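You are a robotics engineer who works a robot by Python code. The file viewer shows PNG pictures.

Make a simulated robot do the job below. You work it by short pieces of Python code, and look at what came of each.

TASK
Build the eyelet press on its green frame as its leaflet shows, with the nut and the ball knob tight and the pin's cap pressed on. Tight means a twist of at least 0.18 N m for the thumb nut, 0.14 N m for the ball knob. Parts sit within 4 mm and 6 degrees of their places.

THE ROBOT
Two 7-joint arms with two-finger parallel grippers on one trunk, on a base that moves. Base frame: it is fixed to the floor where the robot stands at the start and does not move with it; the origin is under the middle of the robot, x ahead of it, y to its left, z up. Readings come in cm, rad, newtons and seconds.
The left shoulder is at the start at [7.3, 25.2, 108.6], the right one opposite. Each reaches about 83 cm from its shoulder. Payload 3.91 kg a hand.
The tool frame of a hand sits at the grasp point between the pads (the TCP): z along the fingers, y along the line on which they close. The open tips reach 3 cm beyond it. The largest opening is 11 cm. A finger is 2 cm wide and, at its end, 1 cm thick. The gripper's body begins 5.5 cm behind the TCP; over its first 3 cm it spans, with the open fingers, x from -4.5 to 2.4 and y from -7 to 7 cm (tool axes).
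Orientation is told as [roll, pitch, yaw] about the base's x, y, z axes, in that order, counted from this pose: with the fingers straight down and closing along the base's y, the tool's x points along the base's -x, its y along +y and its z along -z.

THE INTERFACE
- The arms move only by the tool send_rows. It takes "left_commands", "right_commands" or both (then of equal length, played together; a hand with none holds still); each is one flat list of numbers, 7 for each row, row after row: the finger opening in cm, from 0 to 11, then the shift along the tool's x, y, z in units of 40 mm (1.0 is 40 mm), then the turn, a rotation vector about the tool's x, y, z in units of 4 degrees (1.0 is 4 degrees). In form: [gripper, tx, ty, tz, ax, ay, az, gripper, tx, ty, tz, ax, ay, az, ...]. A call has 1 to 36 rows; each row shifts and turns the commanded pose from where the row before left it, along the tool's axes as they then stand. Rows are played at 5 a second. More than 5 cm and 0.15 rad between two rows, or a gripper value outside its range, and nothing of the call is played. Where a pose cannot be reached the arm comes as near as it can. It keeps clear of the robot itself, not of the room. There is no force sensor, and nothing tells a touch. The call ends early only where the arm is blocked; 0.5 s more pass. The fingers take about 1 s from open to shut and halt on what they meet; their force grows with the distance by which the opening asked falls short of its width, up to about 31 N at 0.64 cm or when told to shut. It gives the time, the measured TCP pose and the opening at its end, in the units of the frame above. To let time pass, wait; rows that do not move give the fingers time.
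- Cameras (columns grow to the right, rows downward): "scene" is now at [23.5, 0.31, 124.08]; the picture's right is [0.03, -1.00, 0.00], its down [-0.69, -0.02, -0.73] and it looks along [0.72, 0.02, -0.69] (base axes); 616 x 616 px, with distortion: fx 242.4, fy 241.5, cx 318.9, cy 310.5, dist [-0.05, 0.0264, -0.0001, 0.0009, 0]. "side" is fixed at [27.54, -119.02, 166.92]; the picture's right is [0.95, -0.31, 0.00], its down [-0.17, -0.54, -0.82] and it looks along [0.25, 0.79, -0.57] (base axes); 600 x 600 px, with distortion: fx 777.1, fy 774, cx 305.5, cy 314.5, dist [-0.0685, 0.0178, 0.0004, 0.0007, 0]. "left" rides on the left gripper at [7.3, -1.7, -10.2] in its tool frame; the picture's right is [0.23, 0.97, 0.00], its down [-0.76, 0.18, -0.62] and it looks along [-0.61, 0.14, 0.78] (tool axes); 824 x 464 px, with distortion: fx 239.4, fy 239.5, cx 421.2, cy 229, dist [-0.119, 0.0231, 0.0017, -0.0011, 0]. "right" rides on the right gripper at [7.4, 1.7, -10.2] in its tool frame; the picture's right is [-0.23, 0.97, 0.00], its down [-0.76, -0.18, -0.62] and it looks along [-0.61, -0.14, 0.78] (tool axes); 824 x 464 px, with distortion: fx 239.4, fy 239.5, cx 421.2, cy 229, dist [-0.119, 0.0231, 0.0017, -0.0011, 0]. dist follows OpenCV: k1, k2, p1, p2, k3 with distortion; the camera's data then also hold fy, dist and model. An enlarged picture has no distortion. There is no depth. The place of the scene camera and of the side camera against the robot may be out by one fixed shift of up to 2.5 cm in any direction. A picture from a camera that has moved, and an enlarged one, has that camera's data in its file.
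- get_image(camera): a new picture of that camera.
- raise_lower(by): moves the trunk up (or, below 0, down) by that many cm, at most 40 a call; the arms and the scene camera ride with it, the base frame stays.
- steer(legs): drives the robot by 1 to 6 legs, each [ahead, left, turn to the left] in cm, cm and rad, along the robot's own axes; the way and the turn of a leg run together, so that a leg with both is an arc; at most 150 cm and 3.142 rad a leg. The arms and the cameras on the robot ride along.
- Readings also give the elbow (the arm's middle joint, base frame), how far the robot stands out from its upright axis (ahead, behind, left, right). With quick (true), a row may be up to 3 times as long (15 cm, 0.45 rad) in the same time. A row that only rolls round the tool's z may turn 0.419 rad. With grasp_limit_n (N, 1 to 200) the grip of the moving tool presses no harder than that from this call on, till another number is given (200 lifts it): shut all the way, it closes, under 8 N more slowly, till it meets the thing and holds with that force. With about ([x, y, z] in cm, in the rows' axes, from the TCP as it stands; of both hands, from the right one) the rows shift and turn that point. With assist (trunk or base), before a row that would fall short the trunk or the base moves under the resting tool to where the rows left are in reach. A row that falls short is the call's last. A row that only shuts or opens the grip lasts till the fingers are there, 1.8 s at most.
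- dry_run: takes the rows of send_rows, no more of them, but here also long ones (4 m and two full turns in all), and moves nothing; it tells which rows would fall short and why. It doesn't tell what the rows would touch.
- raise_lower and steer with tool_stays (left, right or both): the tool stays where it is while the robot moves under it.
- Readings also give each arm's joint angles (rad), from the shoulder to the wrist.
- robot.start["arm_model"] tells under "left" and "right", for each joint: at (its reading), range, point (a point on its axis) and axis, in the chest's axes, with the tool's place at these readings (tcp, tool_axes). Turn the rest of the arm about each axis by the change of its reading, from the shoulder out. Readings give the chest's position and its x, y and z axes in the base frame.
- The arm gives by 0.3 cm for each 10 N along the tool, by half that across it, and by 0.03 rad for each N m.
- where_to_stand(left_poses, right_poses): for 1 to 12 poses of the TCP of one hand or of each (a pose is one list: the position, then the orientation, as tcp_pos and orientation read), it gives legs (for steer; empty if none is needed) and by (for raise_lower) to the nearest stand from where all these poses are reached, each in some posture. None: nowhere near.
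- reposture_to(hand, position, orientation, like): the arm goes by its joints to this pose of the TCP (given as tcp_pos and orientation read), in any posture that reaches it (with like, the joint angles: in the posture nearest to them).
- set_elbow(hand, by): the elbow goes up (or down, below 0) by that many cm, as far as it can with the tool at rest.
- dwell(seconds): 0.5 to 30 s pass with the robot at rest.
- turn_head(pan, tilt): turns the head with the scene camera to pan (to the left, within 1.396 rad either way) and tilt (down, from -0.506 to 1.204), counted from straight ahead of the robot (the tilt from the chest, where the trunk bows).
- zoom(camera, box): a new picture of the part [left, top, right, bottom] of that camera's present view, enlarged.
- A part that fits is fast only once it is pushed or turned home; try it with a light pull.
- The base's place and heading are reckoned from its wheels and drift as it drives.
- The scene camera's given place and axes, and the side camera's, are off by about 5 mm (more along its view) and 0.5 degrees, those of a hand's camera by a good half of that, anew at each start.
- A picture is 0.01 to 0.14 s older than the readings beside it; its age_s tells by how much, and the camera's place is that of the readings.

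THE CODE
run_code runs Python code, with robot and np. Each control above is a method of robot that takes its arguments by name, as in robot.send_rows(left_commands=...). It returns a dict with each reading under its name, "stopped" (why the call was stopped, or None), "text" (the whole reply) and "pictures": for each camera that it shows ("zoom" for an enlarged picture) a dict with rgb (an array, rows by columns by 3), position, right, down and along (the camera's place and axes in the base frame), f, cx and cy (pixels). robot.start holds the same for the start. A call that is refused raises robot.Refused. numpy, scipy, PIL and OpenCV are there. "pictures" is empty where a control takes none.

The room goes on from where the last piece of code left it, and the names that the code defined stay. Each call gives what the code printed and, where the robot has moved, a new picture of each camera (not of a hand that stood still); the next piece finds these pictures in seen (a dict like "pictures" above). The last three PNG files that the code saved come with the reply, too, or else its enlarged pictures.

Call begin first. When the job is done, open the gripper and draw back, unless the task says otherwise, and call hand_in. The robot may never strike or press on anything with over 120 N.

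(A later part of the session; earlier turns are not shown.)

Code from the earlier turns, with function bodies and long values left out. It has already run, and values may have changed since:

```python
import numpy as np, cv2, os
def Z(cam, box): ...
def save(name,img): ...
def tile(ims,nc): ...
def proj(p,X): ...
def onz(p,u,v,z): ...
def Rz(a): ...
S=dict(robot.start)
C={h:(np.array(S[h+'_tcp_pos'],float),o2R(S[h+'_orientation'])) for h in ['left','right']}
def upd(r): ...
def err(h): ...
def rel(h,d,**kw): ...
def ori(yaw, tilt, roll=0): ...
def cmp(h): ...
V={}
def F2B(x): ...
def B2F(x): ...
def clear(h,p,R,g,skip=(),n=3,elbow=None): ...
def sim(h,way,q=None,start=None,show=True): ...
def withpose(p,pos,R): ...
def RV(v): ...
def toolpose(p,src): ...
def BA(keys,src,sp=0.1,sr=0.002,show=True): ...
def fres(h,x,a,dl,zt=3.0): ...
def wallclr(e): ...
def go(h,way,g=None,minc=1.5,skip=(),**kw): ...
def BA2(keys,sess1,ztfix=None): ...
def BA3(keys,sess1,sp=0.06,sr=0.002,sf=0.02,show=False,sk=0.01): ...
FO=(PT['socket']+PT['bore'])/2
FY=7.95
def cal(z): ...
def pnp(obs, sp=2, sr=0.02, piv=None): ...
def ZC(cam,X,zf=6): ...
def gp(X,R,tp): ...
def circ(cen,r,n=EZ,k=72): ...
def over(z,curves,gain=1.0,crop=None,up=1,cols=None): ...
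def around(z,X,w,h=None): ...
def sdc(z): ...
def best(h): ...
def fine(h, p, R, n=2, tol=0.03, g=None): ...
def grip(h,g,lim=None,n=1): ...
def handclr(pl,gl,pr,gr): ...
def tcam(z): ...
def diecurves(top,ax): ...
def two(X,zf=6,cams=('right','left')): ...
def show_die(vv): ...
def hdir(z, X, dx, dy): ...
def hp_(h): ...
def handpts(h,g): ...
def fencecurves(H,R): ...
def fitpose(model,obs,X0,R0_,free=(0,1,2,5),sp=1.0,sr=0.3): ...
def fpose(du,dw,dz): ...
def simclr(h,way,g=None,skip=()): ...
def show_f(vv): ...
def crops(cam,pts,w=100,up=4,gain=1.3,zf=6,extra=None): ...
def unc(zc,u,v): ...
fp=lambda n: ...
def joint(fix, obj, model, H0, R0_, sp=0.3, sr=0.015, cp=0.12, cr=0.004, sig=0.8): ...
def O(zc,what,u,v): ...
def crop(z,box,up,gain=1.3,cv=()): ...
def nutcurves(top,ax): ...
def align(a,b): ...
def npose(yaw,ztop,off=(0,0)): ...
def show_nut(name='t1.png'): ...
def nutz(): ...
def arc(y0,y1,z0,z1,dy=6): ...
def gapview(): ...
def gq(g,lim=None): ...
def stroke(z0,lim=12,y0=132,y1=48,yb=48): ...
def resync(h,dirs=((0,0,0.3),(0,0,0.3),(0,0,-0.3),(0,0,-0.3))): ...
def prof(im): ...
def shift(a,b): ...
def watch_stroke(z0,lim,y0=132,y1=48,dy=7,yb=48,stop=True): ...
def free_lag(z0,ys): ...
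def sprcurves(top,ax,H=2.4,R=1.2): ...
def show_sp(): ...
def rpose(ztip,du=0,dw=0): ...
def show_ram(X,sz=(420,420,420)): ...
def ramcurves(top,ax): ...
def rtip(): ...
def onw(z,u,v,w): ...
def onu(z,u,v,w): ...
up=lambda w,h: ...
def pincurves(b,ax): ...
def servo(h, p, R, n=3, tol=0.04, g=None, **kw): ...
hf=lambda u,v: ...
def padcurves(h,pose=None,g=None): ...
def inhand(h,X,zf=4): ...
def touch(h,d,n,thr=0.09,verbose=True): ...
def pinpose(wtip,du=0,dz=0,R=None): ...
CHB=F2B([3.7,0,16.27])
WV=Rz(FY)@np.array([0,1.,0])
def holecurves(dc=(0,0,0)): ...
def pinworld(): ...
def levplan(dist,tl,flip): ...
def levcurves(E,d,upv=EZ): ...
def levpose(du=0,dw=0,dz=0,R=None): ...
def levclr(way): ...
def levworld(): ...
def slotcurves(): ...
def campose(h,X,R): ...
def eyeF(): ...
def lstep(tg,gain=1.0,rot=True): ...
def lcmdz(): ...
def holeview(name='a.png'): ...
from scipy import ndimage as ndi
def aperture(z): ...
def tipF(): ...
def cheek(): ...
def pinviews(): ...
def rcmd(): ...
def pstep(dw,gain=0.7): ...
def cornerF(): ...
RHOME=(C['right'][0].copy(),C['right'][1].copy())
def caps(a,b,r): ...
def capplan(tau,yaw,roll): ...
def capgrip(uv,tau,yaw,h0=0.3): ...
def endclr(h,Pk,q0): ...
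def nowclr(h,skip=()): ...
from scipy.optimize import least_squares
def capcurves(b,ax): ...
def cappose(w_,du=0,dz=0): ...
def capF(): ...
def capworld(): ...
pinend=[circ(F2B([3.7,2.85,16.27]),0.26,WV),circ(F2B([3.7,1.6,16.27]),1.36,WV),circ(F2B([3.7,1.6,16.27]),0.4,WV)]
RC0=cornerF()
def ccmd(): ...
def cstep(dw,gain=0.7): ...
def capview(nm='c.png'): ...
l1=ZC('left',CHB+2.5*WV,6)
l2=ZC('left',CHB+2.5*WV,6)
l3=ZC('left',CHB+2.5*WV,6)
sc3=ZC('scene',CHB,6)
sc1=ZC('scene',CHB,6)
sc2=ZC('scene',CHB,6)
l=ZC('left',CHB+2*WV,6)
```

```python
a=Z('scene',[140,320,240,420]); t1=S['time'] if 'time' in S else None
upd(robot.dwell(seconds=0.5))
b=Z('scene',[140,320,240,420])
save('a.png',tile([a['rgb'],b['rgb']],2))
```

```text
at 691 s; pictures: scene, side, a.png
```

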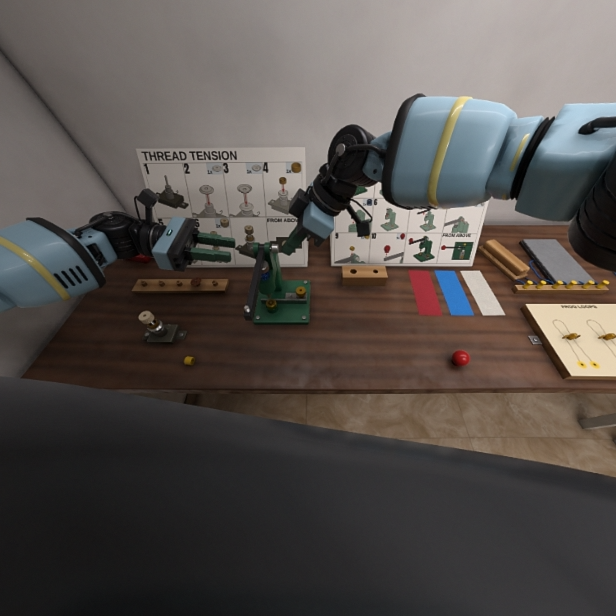

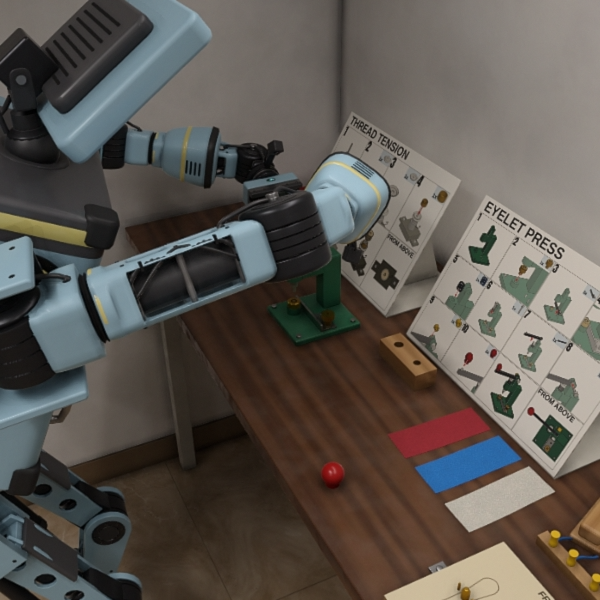

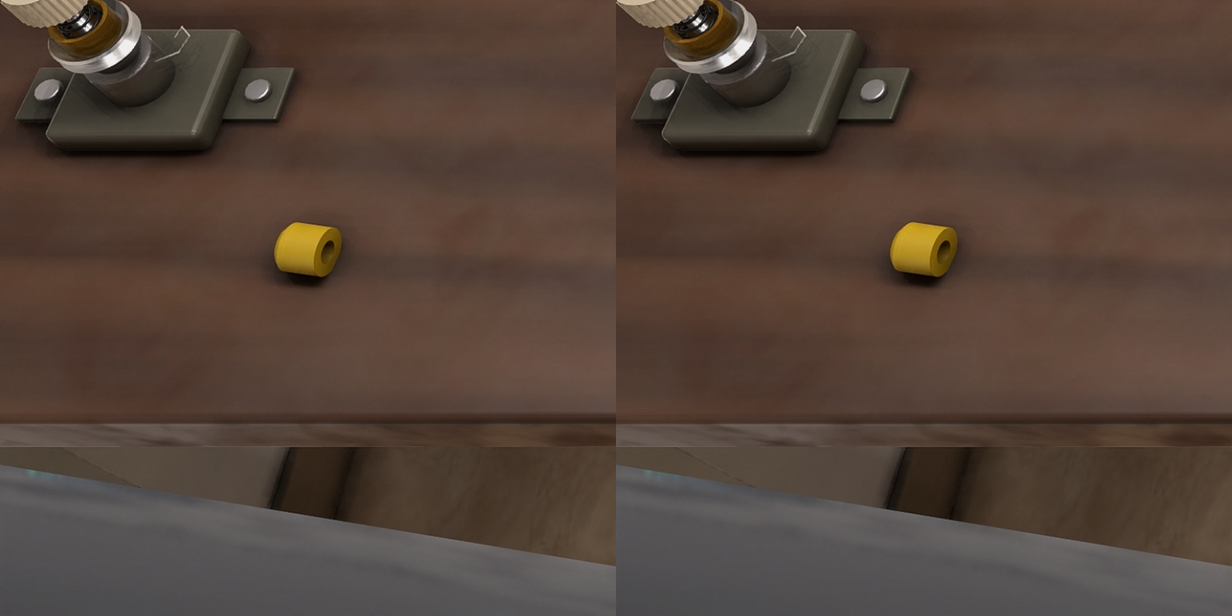

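```python
b['cam']='scene'; bz=ZC('scene',F2B([-14.5,19,-0.3]),6); V['d1']=bz
def yel(z):
    im=z['rgb'].astype(float); m=(im[...,0]>1.6*im[...,2]+25)&(im[...,1]>1.5*im[...,2]+15)&(im[...,1]>0.62*im[...,0])
    lab,n=ndi.label(ndi.binary_opening(m,iterations=2)); 
    cs=ndi.center_of_mass(m,lab,range(1,n+1)); k=np.argmin([np.hypot(c_[1]-im.shape[1]/2,c_[0]-im.shape[0]/2) for c_ in cs]); return cs[k][1],cs[k][0],(lab==k+1)
u_,v_,m_=yel(bz); CC=onz(bz,u_,v_,FO[2]-0.3); print(B2F(CC),u_,v_)
ya=FY-90-5; fa=Rz(ya)@np.array([1.,0,0])
save('a.png',crop(bz,around(bz,CC,140),6,1.3,capcurves(CC+0.76*fa,-fa)))
def sidegrip(Xopen,yaw,t,back=0.15,low=0.17):
    Rk=ori(yaw,t); f=Rz(yaw)@np.array([1.,0,0]); tr=np.radians(t)
    L=Xopen-(back+2*np.cos(tr))*f+[0,0,-0.9+low]
    return gp(L,Rk,[1,0,2.95])
for t_ in (5,12,18):
    Pk=sidegrip(CC+0.76*fa,ya+360,t_); Pq=sidegrip(F2B([3.7,1.75,16.27]),FY+270,t_)
    w4=[(F2B([0,14,21]),ori(FY+90,-50)),(F2B([-6,16,22]),ori(FY+130,-10)),(F2B([-10,18,18]),ori(FY+200,0)),(F2B([-14,19,12]),Pk[1]),Pk]
    cl,worst,q=simclr('left',w4,3.2,skip=('table',)); print(t_,cl[:3],worst,np.round(q,2))
    w5=[up(Pk,10),(F2B([-6,14,21]),Pq[1]),(Pq[0]+5*WV,Pq[1]),Pq]
    q=sim('left',w5,q=q,start=Pk); print(handclr(Pq,1.8,RHOME,0),clear('left',*Pq,1.8,skip=('pinL',)))
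```

```text
[-13.907  17.077  -0.3  ] 366.5438413361169 290.9874739039666
5 [(3.09, 'finger', 'tension'), (4.15, 'fore', 'wall'), (4.21, 'finger', 'pinL')] 0.0 [ 1.67  1.36 -1.71  2.22 -1.86  1.19  2.53]
 q [ 1.86  1.43 -1.57  2.32 -1.62  1.42  2.52] elb [ 24.  42. 115.] worst 0.0
 q [ 2.03  1.18 -1.45  2.05 -1.44  1.63  2.6 ] elb [ 32.  39. 117.] worst 0.0
 q [ 1.99  0.86 -1.49  1.65 -1.52  1.58  2.51] elb [ 41.  33. 116.] worst 0.0
 q [ 1.99  0.75 -1.49  1.62 -1.52  1.58  2.6 ] elb [ 43.  30. 116.] worst 0.0
(4.32, ('finger', 'finger')) [(0.3, 'finger', 'clevis'), (0.92, 'finger', 'lever'), (1.24, 'finger', 'spring')]
12 [(2.83, 'finger', 'tension'), (3.34, 'body', 'tension'), (3.6, 'fore', 'wall')] 0.0 [ 1.67  1.42 -1.71  2.19 -1.74  1.07  2.4 ]
 q [ 1.85  1.5  -1.57  2.29 -1.53  1.31  2.4 ] elb [ 22.  43. 115.] worst 0.0
 q [ 2.01  1.23 -1.44  2.04 -1.38  1.53  2.54] elb [ 30.  40. 117.] worst 0.0
 q [ 1.98  0.92 -1.48  1.66 -1.44  1.49  2.45] elb [ 39.  34. 116.] worst 0.0
 q [ 1.98  0.81 -1.48  1.64 -1.46  1.48  2.55] elb [ 42.  32. 116.] worst 0.0
(4.3, ('finger', 'finger')) [(0.29, 'finger', 'clevis'), (0.89, 'finger', 'lever'), (1.31, 'finger', 'spring')]
18 [(2.38, 'body', 'tension'), (2.6, 'finger', 'tension'), (3.26, 'fore', 'wall')] 0.0 [ 1.66  1.46 -1.72  2.15 -1.62  0.98  2.26]
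 q [ 1.83  1.54 -1.57  2.25 -1.44  1.23  2.29] elb [ 21.  43. 116.] worst 0.0
 q [ 2.    1.28 -1.44  2.03 -1.32  1.44  2.47] elb [ 29.  41. 117.] worst 0.0
 q [ 1.96  0.97 -1.47  1.66 -1.37  1.41  2.4 ] elb [ 38.  35. 116.] worst 0.0
 q [ 1.97  0.86 -1.48  1.65 -1.39  1.39  2.5 ] elb [ 41.  33. 116.] worst 0.0
(4.27, ('finger', 'finger')) [(0.28, 'finger', 'clevis'), (0.89, 'finger', 'lever'), (1.4, 'finger', 'spring')]
at 691 s; pictures: a.png
```

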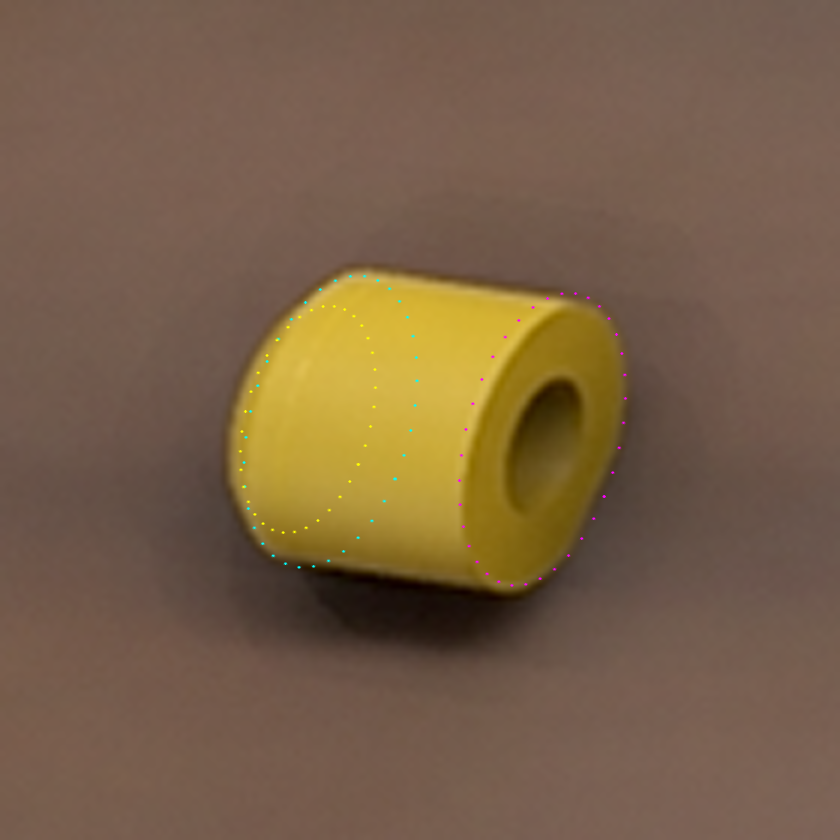

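```python
t_=8; ya=FY-98; fa=Rz(ya)@np.array([1.,0,0]); CAPH=1.58
Pk=sidegrip(CC+0.78*fa,ya+360,t_)
w4=[(F2B([1,14,21]),ori(FY+90,-50)),(F2B([-6,16,22]),ori(FY+130,-10)),(F2B([-10,17,18]),ori(FY+200,0)),(F2B([-14,17.5,12]),Pk[1])]
go('left',w4,g=3.4,step=2.2)
l1=ZC('left',CC,6); V['d2']=l1
go('left',[up(Pk,3)],g=3.4,step=1.5)
l=ZC('left',CC,6); V['d3']=l
save('a.png',tile([over(x,capcurves(CC+0.78*fa,-fa),1.3,up=1) for x in (l1,l)],1)); print(nowclr('left'))
```

```text
clear [(4.28, 'finger', 'pinL'), (4.37, 'fore', 'wall'), (5.2, 'finger', 'clevis')]
left tcp [45.36 18.31 93.37] err [-0.181 -0.166 -0.01 ] rot [ 0.208 -0.17   0.291] grip 3.37 q [1.864, 1.457, -1.559, 2.323, -1.583, 1.386, 2.442] elb [23.16, 42.67, 115.3]
clear [(3.12, 'finger', 'table'), (3.65, 'finger', 'tension'), (4.42, 'fore', 'wall')]
left tcp [45.51 18.79 86.21] err [-0.182 -0.05  -0.2  ] rot [ 0.208 -0.17   0.177] grip 3.37 q [1.705, 1.421, -1.639, 2.258, -1.751, 1.22, 2.428] elb [24.36, 42.24, 113.44]
[(2.91, 'finger', 'table'), (3.69, 'finger', 'tension'), (4.83, 'fore', 'wall')]
at 701 s; pictures: scene, left, side, a.png
```

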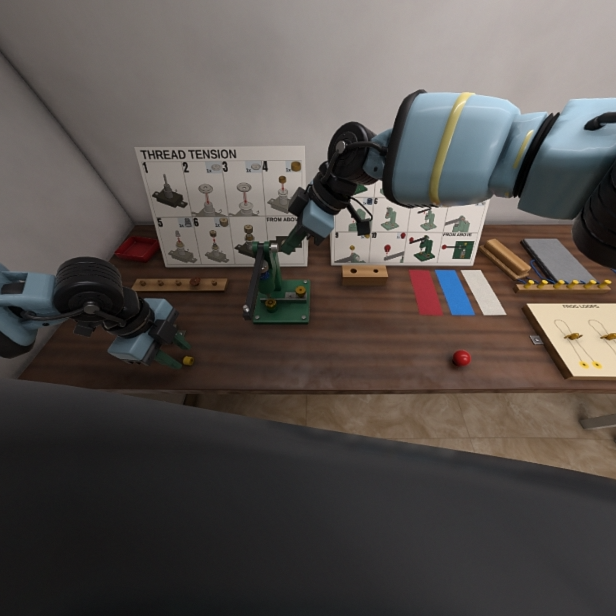

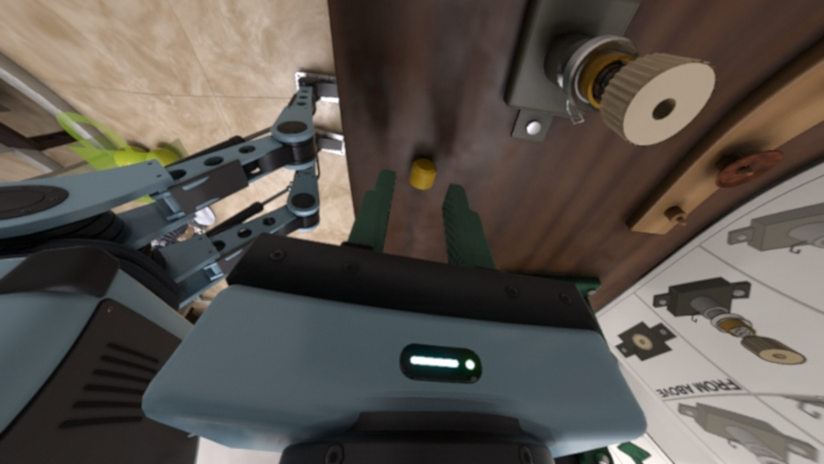

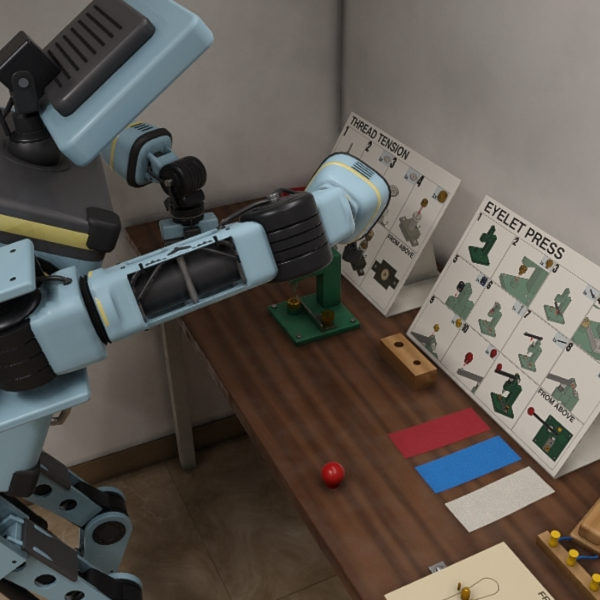

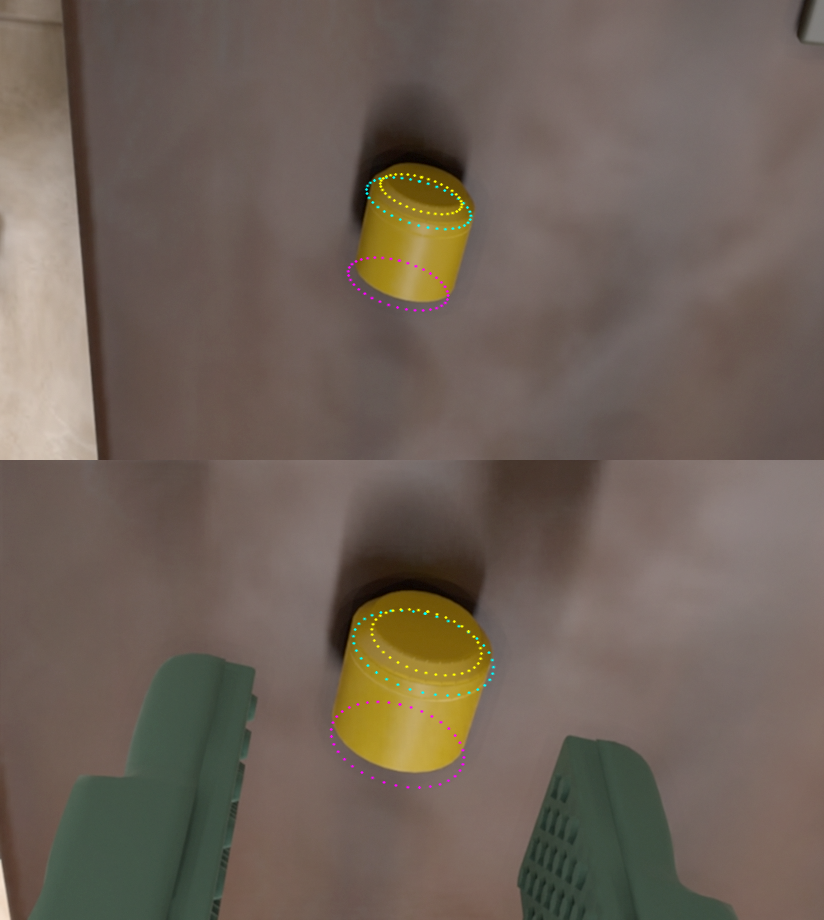

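```python
def ymask(z):
    im=cv2.GaussianBlur(z['rgb'].astype(float),(0,0),1.0); s_=(im[...,1]-im[...,2])/(im[...,1]+im[...,2]+10)
    m=s_>0.33; lab,n=ndi.label(ndi.binary_opening(m,iterations=2)); h_,w_=m.shape
    cs=ndi.center_of_mass(m,lab,range(1,n+1)); k=np.argmin([np.hypot(c_[1]-w_/2,c_[0]-h_/2) for c_ in cs]); return ndi.binary_fill_holes(lab==k+1)
DIRS=np.array([[np.cos(a),np.sin(a)] for a in np.linspace(0,2*np.pi,24,endpoint=False)])
def supp(m): ys,xs=np.nonzero(m); return (np.c_[xs,ys]@DIRS.T).max(0)+0.5
def capfit(views,x0,wts):
    sp=[supp(ymask(z)) for z in views]
    def res(x):
        f=Rz(x[3])@np.array([1.,0,0]); P=np.vstack(capcurves(x[:3]+0.79*f,-f)); o=[]
        for z,s_,wt in zip(views,sp,wts):
            sc_=np.linalg.norm(x[:3]-z['position'])/z['f']; o.append(wt*((proj(z,P)@DIRS.T).max(0)-s_)*sc_)
        return np.concatenate(o+[[3*(x[2]-(FO[2]-0.33))]])
    r=least_squares(res,x0); print(B2F(r.x[:3]),r.x[3]-FY,'rms',np.sqrt(np.mean(r.fun**2))); return r.x
x=capfit([V['d1'],V['d2'],V['d3']],np.r_[CC,ya],[1,1,1]); x=capfit([V['d2'],V['d3']],np.r_[CC,ya],[1,1.5])
CC=x[:3]; ya=x[3]; fa=Rz(ya)@np.array([1.,0,0])
save('a.png',tile([crop(z_,around(z_,CC,260),2.5,1.3,capcurves(CC+0.79*fa,-fa)) for z_ in (V['d1'],V['d2'],V['d3'])],3))
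```

```text
[-13.869  17.215  -0.412] -97.04835858532327 rms 0.05940785008838519
[-13.901  17.295  -0.341] -95.26100762685854 rms 0.05759162397494073
at 701 s; pictures: a.png
```

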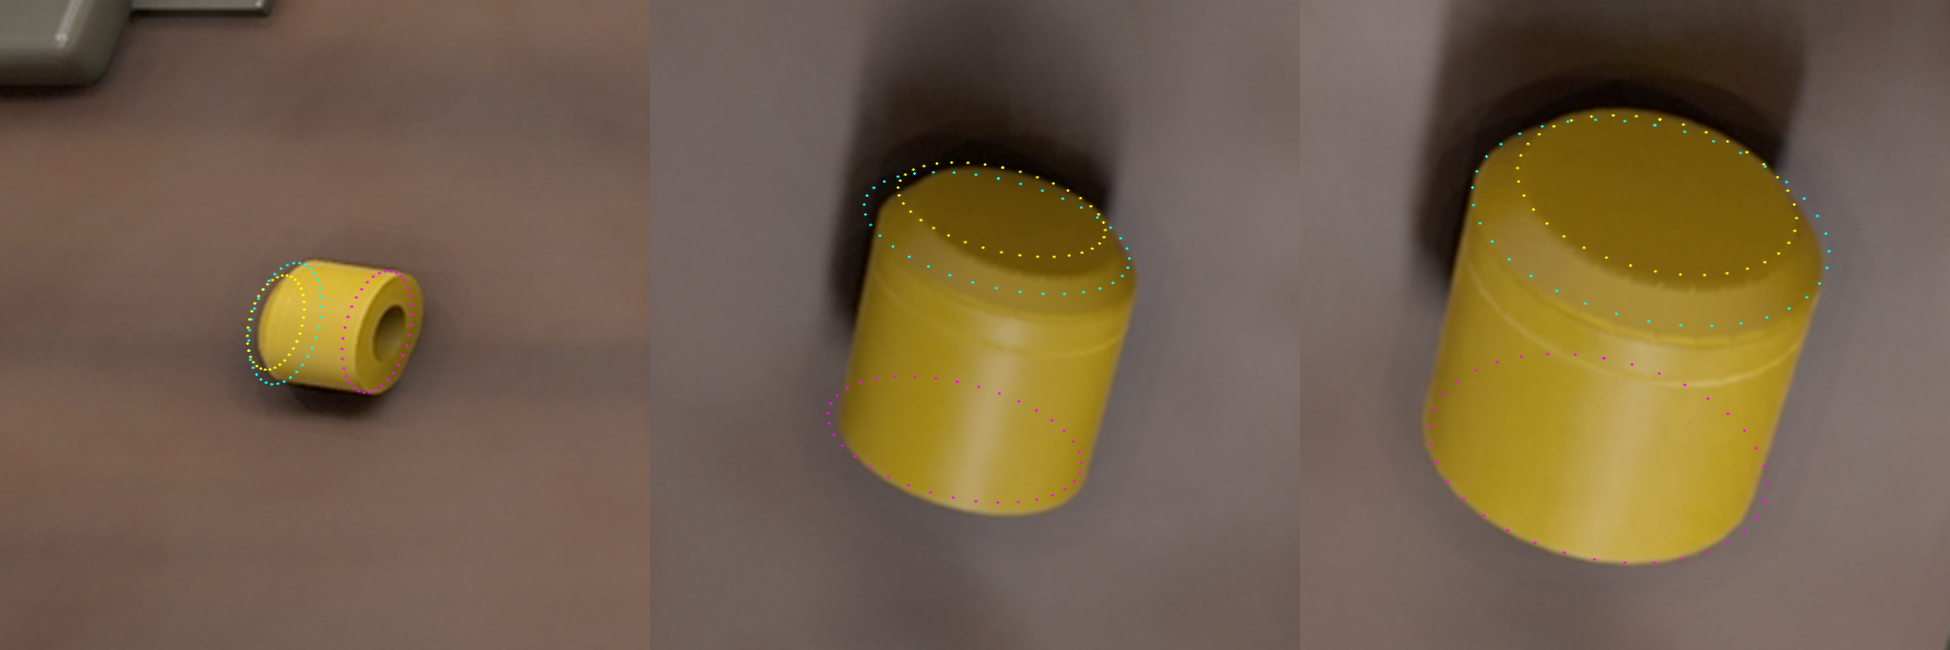

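```python
CC=F2B([-13.89,17.25,-0.38]); ya=FY-96.5; fa=Rz(ya)@np.array([1.,0,0])
Pk=sidegrip(CC+0.79*fa,ya+360,t_,back=0.2,low=0.2)
e0=best('left')[0]-C['left'][0]
go('left',[(Pk[0]-e0+[0,0,0.9],Pk[1])],g=3.4,step=0.8,minc=0.5)
servo('left',Pk[0]+[0,0,0.05],Pk[1],n=2,tol=0.07)
l=ZC('left',CC,6); V['d4']=l; sc=ZC('scene',CC,6); V['d5']=sc
save('a.png',over(l,capcurves(CC+0.79*fa,-fa),1.3,up=2)); save('b.png',crop(sc,around(sc,CC,240),4,1.4))
```

```text
clear [(1.15, 'finger', 'table'), (3.0, 'finger', 'tension'), (4.02, 'body', 'tension')]
left tcp [45.57 18.91 84.24] err [-0.333 -0.185 -0.196] rot [0.378 0.067 0.307] grip 3.37 q [1.665, 1.403, -1.656, 2.225, -1.789, 1.175, 2.449] elb [24.94, 42.02, 112.9]
servo left left over [-0.004 -0.056  0.014] [0.219 0.097 0.113]
at 703 s; pictures: scene, left, side, a.png, b.png
```

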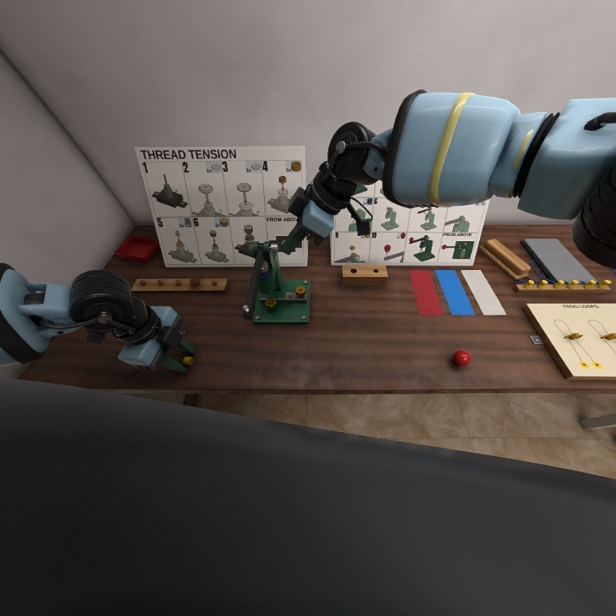

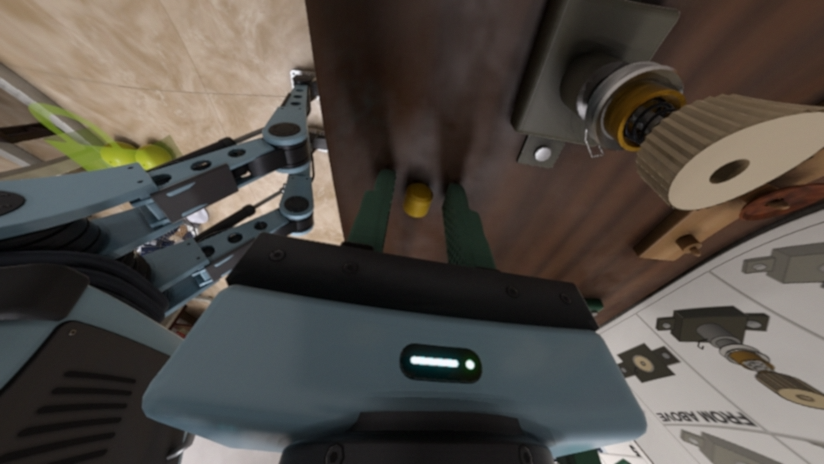

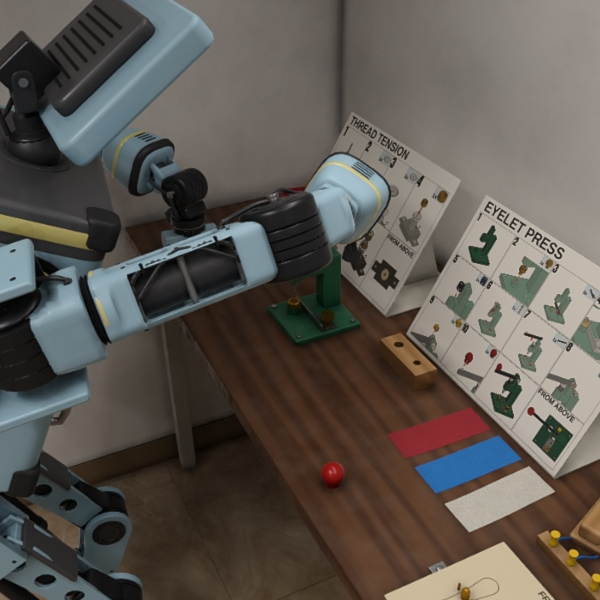

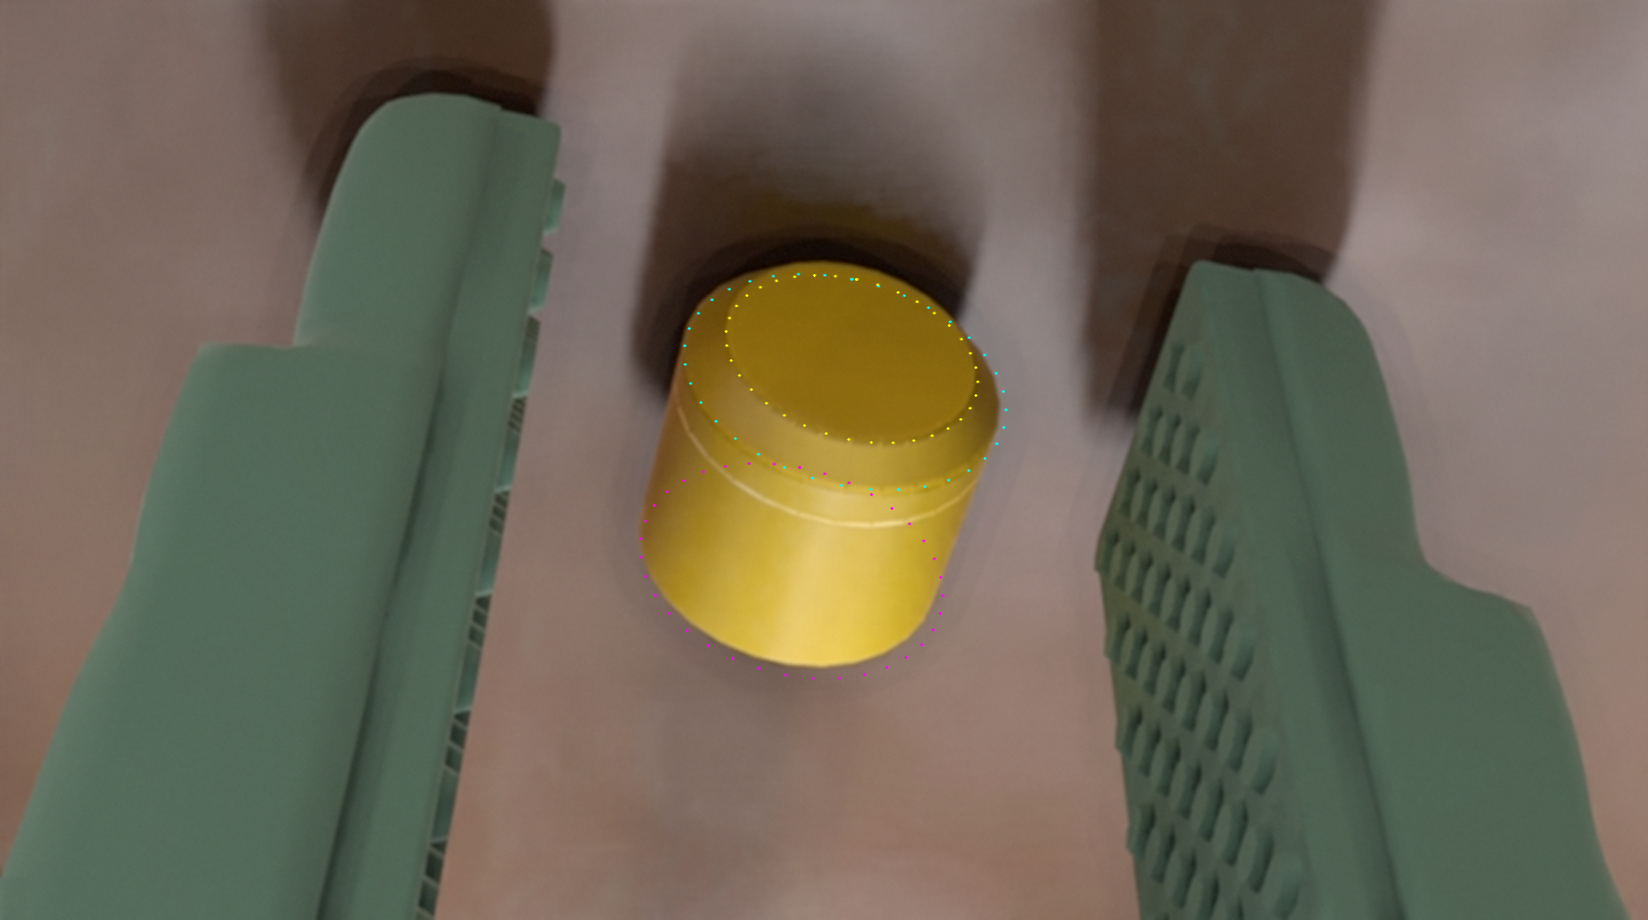

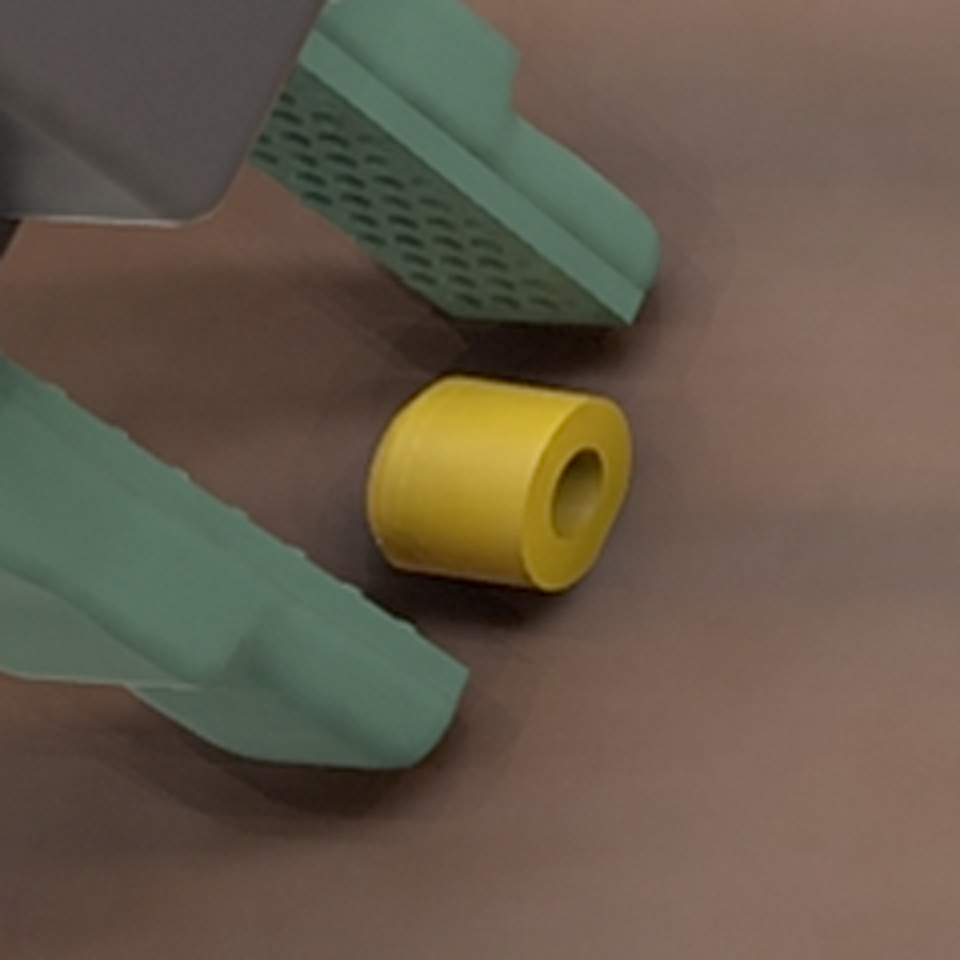

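```python
grip('left',2.3,7); grip('left',0,7,n=2); grip('left',0,200,n=3)
p,R=best('left'); CB_t=R.T@(CC+0.75*fa-p); CA_t=R.T@(-fa); print(CB_t,CA_t); CB_t[1]=0; CA_t[1]=0; CA_t/=np.linalg.norm(CA_t)
rel('left',[0,0,3],step=0.8,quiet=True)
l=inhand('left',CB_t+0.8*CA_t,6); V['d6']=l
save('a.png',over(l,capcurves(CB_t,CA_t),1.3,up=2))
p,R=best('left'); sc=ZC('scene',p+R@CB_t,6); save('b.png',crop(sc,around(sc,p+R@CB_t,240),4,1.4,capcurves(p+R@CB_t,R@CA_t)))
```

```text
grip left 2.46 err [-0.171 -0.113 -0.077] [-0.065 -0.053  0.578]
grip left 1.72 err [-0.171 -0.113 -0.077] [-0.065 -0.053  0.578]
grip left 1.66 err [-0.171 -0.113 -0.087] [-0.065 -0.053  0.578]
[-1.265 -0.006  2.597] [ 0.99  -0.002 -0.143]
at 707 s; pictures: scene, left, side, a.png, b.png
```

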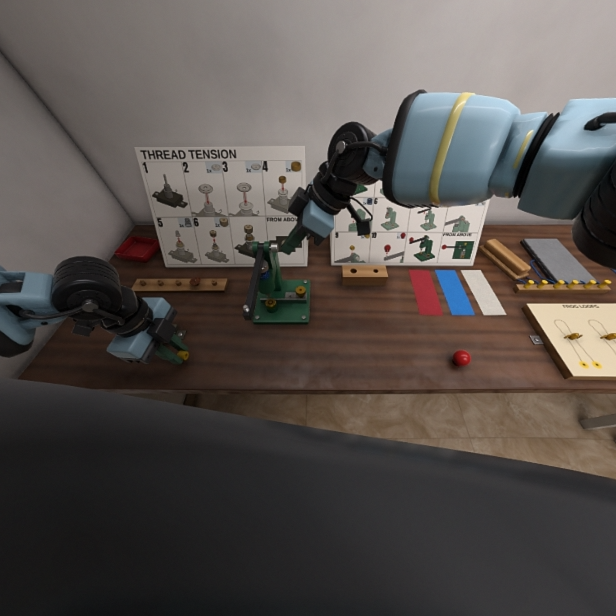

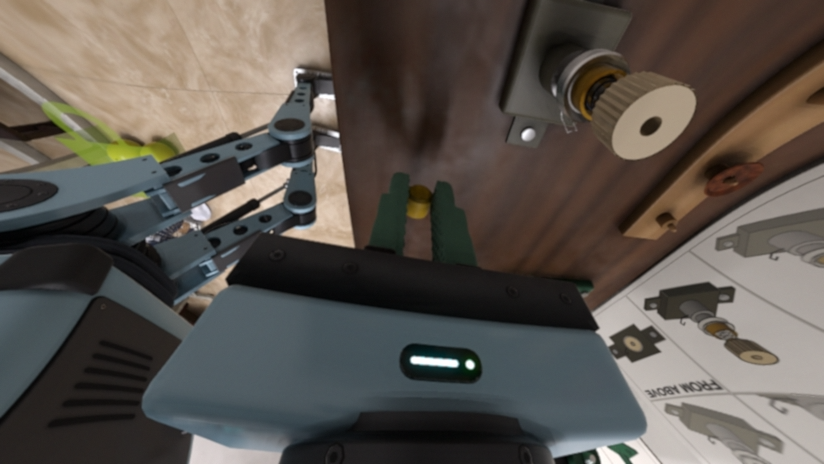

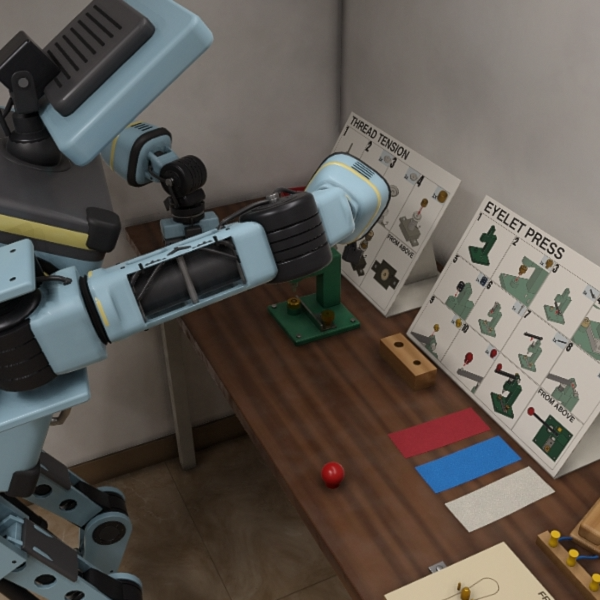

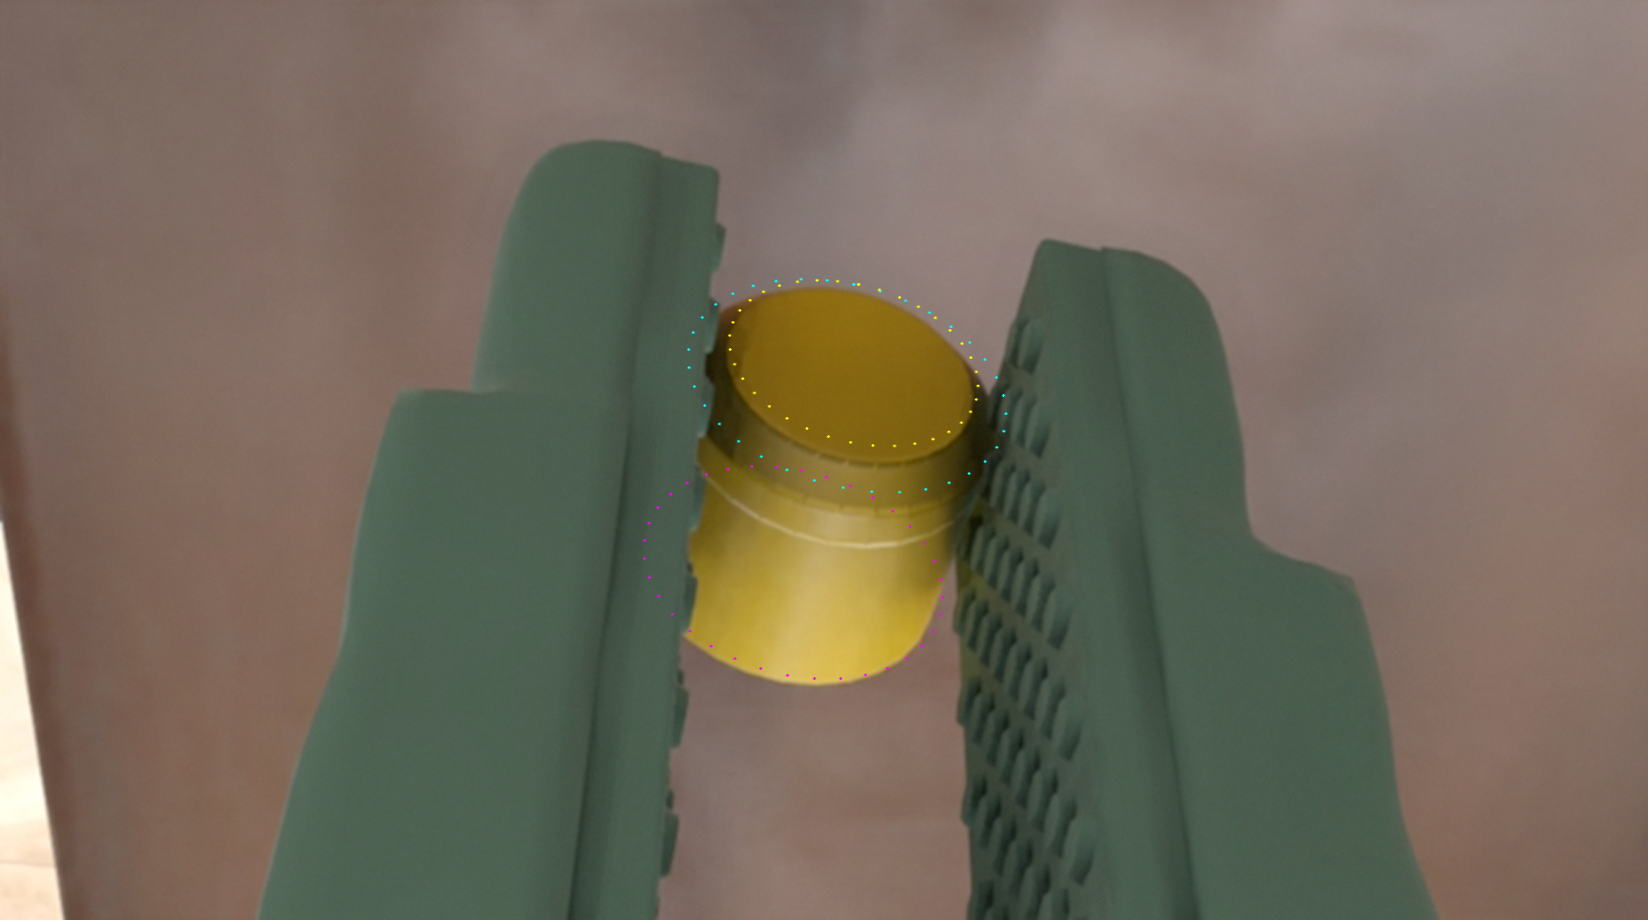

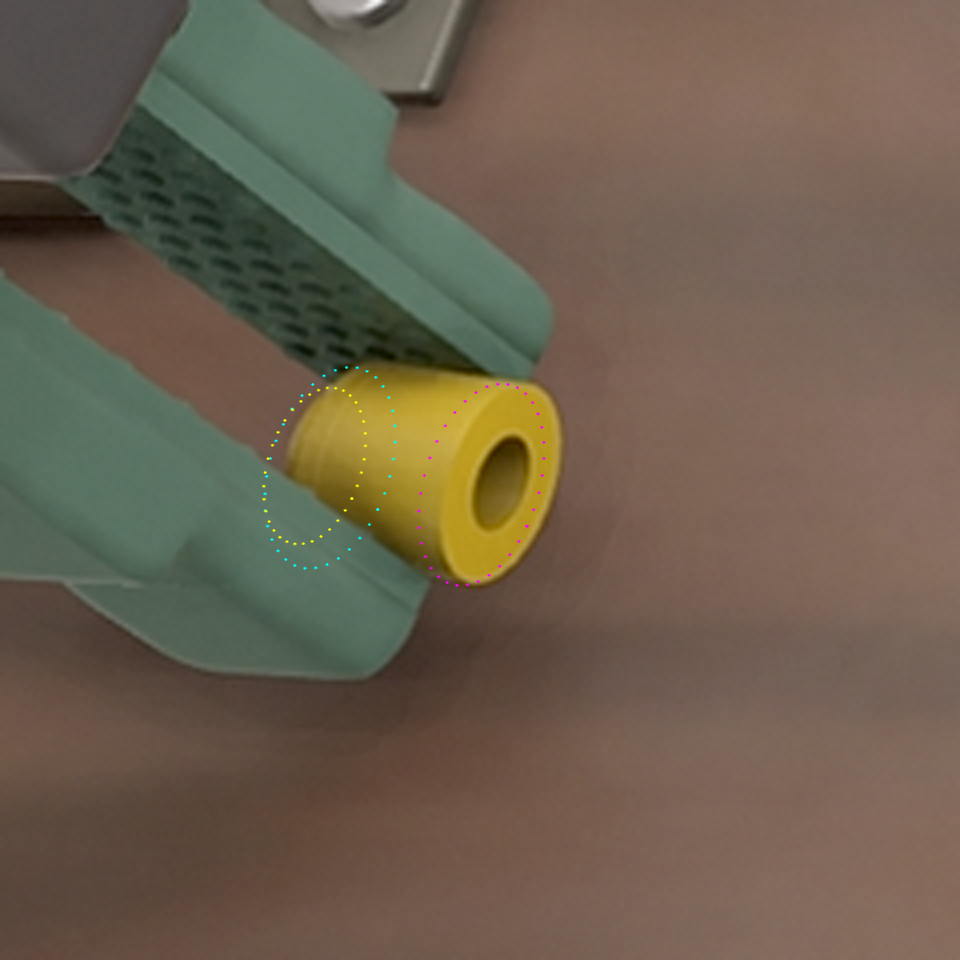

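```python
CB_t=CB_t+np.array([-0.08,0,0.0])
tq=np.degrees(np.arctan2(-CA_t[2],CA_t[0])); RQ=ori(FY+270,tq); print(tq,Rz(FY).T@(RQ@CA_t))
print(cornerF()); cf=cornerF()
rel('right',Rz(FY)@np.array([3.66-cf[0],0.45,16.2-cf[2]]),step=0.3,quiet=True)
touch('right',0.2*WV,6,thr=0.25); print(cornerF()); RC0=cornerF()
w5=[up(C['left'],9),(F2B([-7,15,21]),RQ),cappose(9,dz=1),cappose(4.6)]
go('left',w5,step=2.0)
servo('left',*cappose(4.5),n=2,tol=0.06); print(capF())
X=CHB+3*WV
l=ZC('left',X,6); sc=ZC('scene',X,6); s=ZC('side',X,6); V['cp3']=(l,sc,s)
cv=pinend+capworld()
save('a.png',over(l,cv,1.4,up=2))
save('c.png',tile([crop(sc,around(sc,CHB+1*WV,380,170),4,1.5,cv),crop(sc,around(sc,CHB+1*WV,380,170),4,1.5)],1))
```

```text
8.220106994799544 [-0.  1.  0.]
[ 3.598 -3.959 16.403]
0 [66.28 -2.09 99.31] lag -0.059 rot [0.08 0.2  0.17] g 0.0
1 [66.2  -1.99 99.26] lag 0.033 rot [-0.01  0.14  0.18] g 0.0
2 [66.15 -1.83 99.2 ] lag 0.069 rot [-0.05  0.14  0.23] g 0.0
3 [66.29 -1.78 99.2 ] lag 0.24 rot [-0.19  0.12  0.12] g 0.0
4 [66.41 -1.75 99.23] lag 0.426 rot [-0.29  0.04 -0.02] g 0.0
[ 3.878 -2.894 16.023]
clear [(2.16, 'finger', 'pinL'), (3.28, 'finger', 'clevis'), (3.85, 'finger', 'spring')]
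left tcp [64.48  9.67 99.86] err [-0.139 -0.164 -0.168] rot [ 0.415 -0.285  0.394] grip 1.66 q [1.983, 0.848, -1.47, 1.663, -1.499, 1.545, 2.541] elb [41.02, 32.99, 116.18]
servo left left over [-0.048 -0.082  0.092] [ 0.379  0.242 -0.031]
(array([ 3.768,  4.558, 16.19 ]), array([-0.001,  1.   , -0.007]))
at 717 s; pictures: scene, right, left, side, a.png, c.png
```

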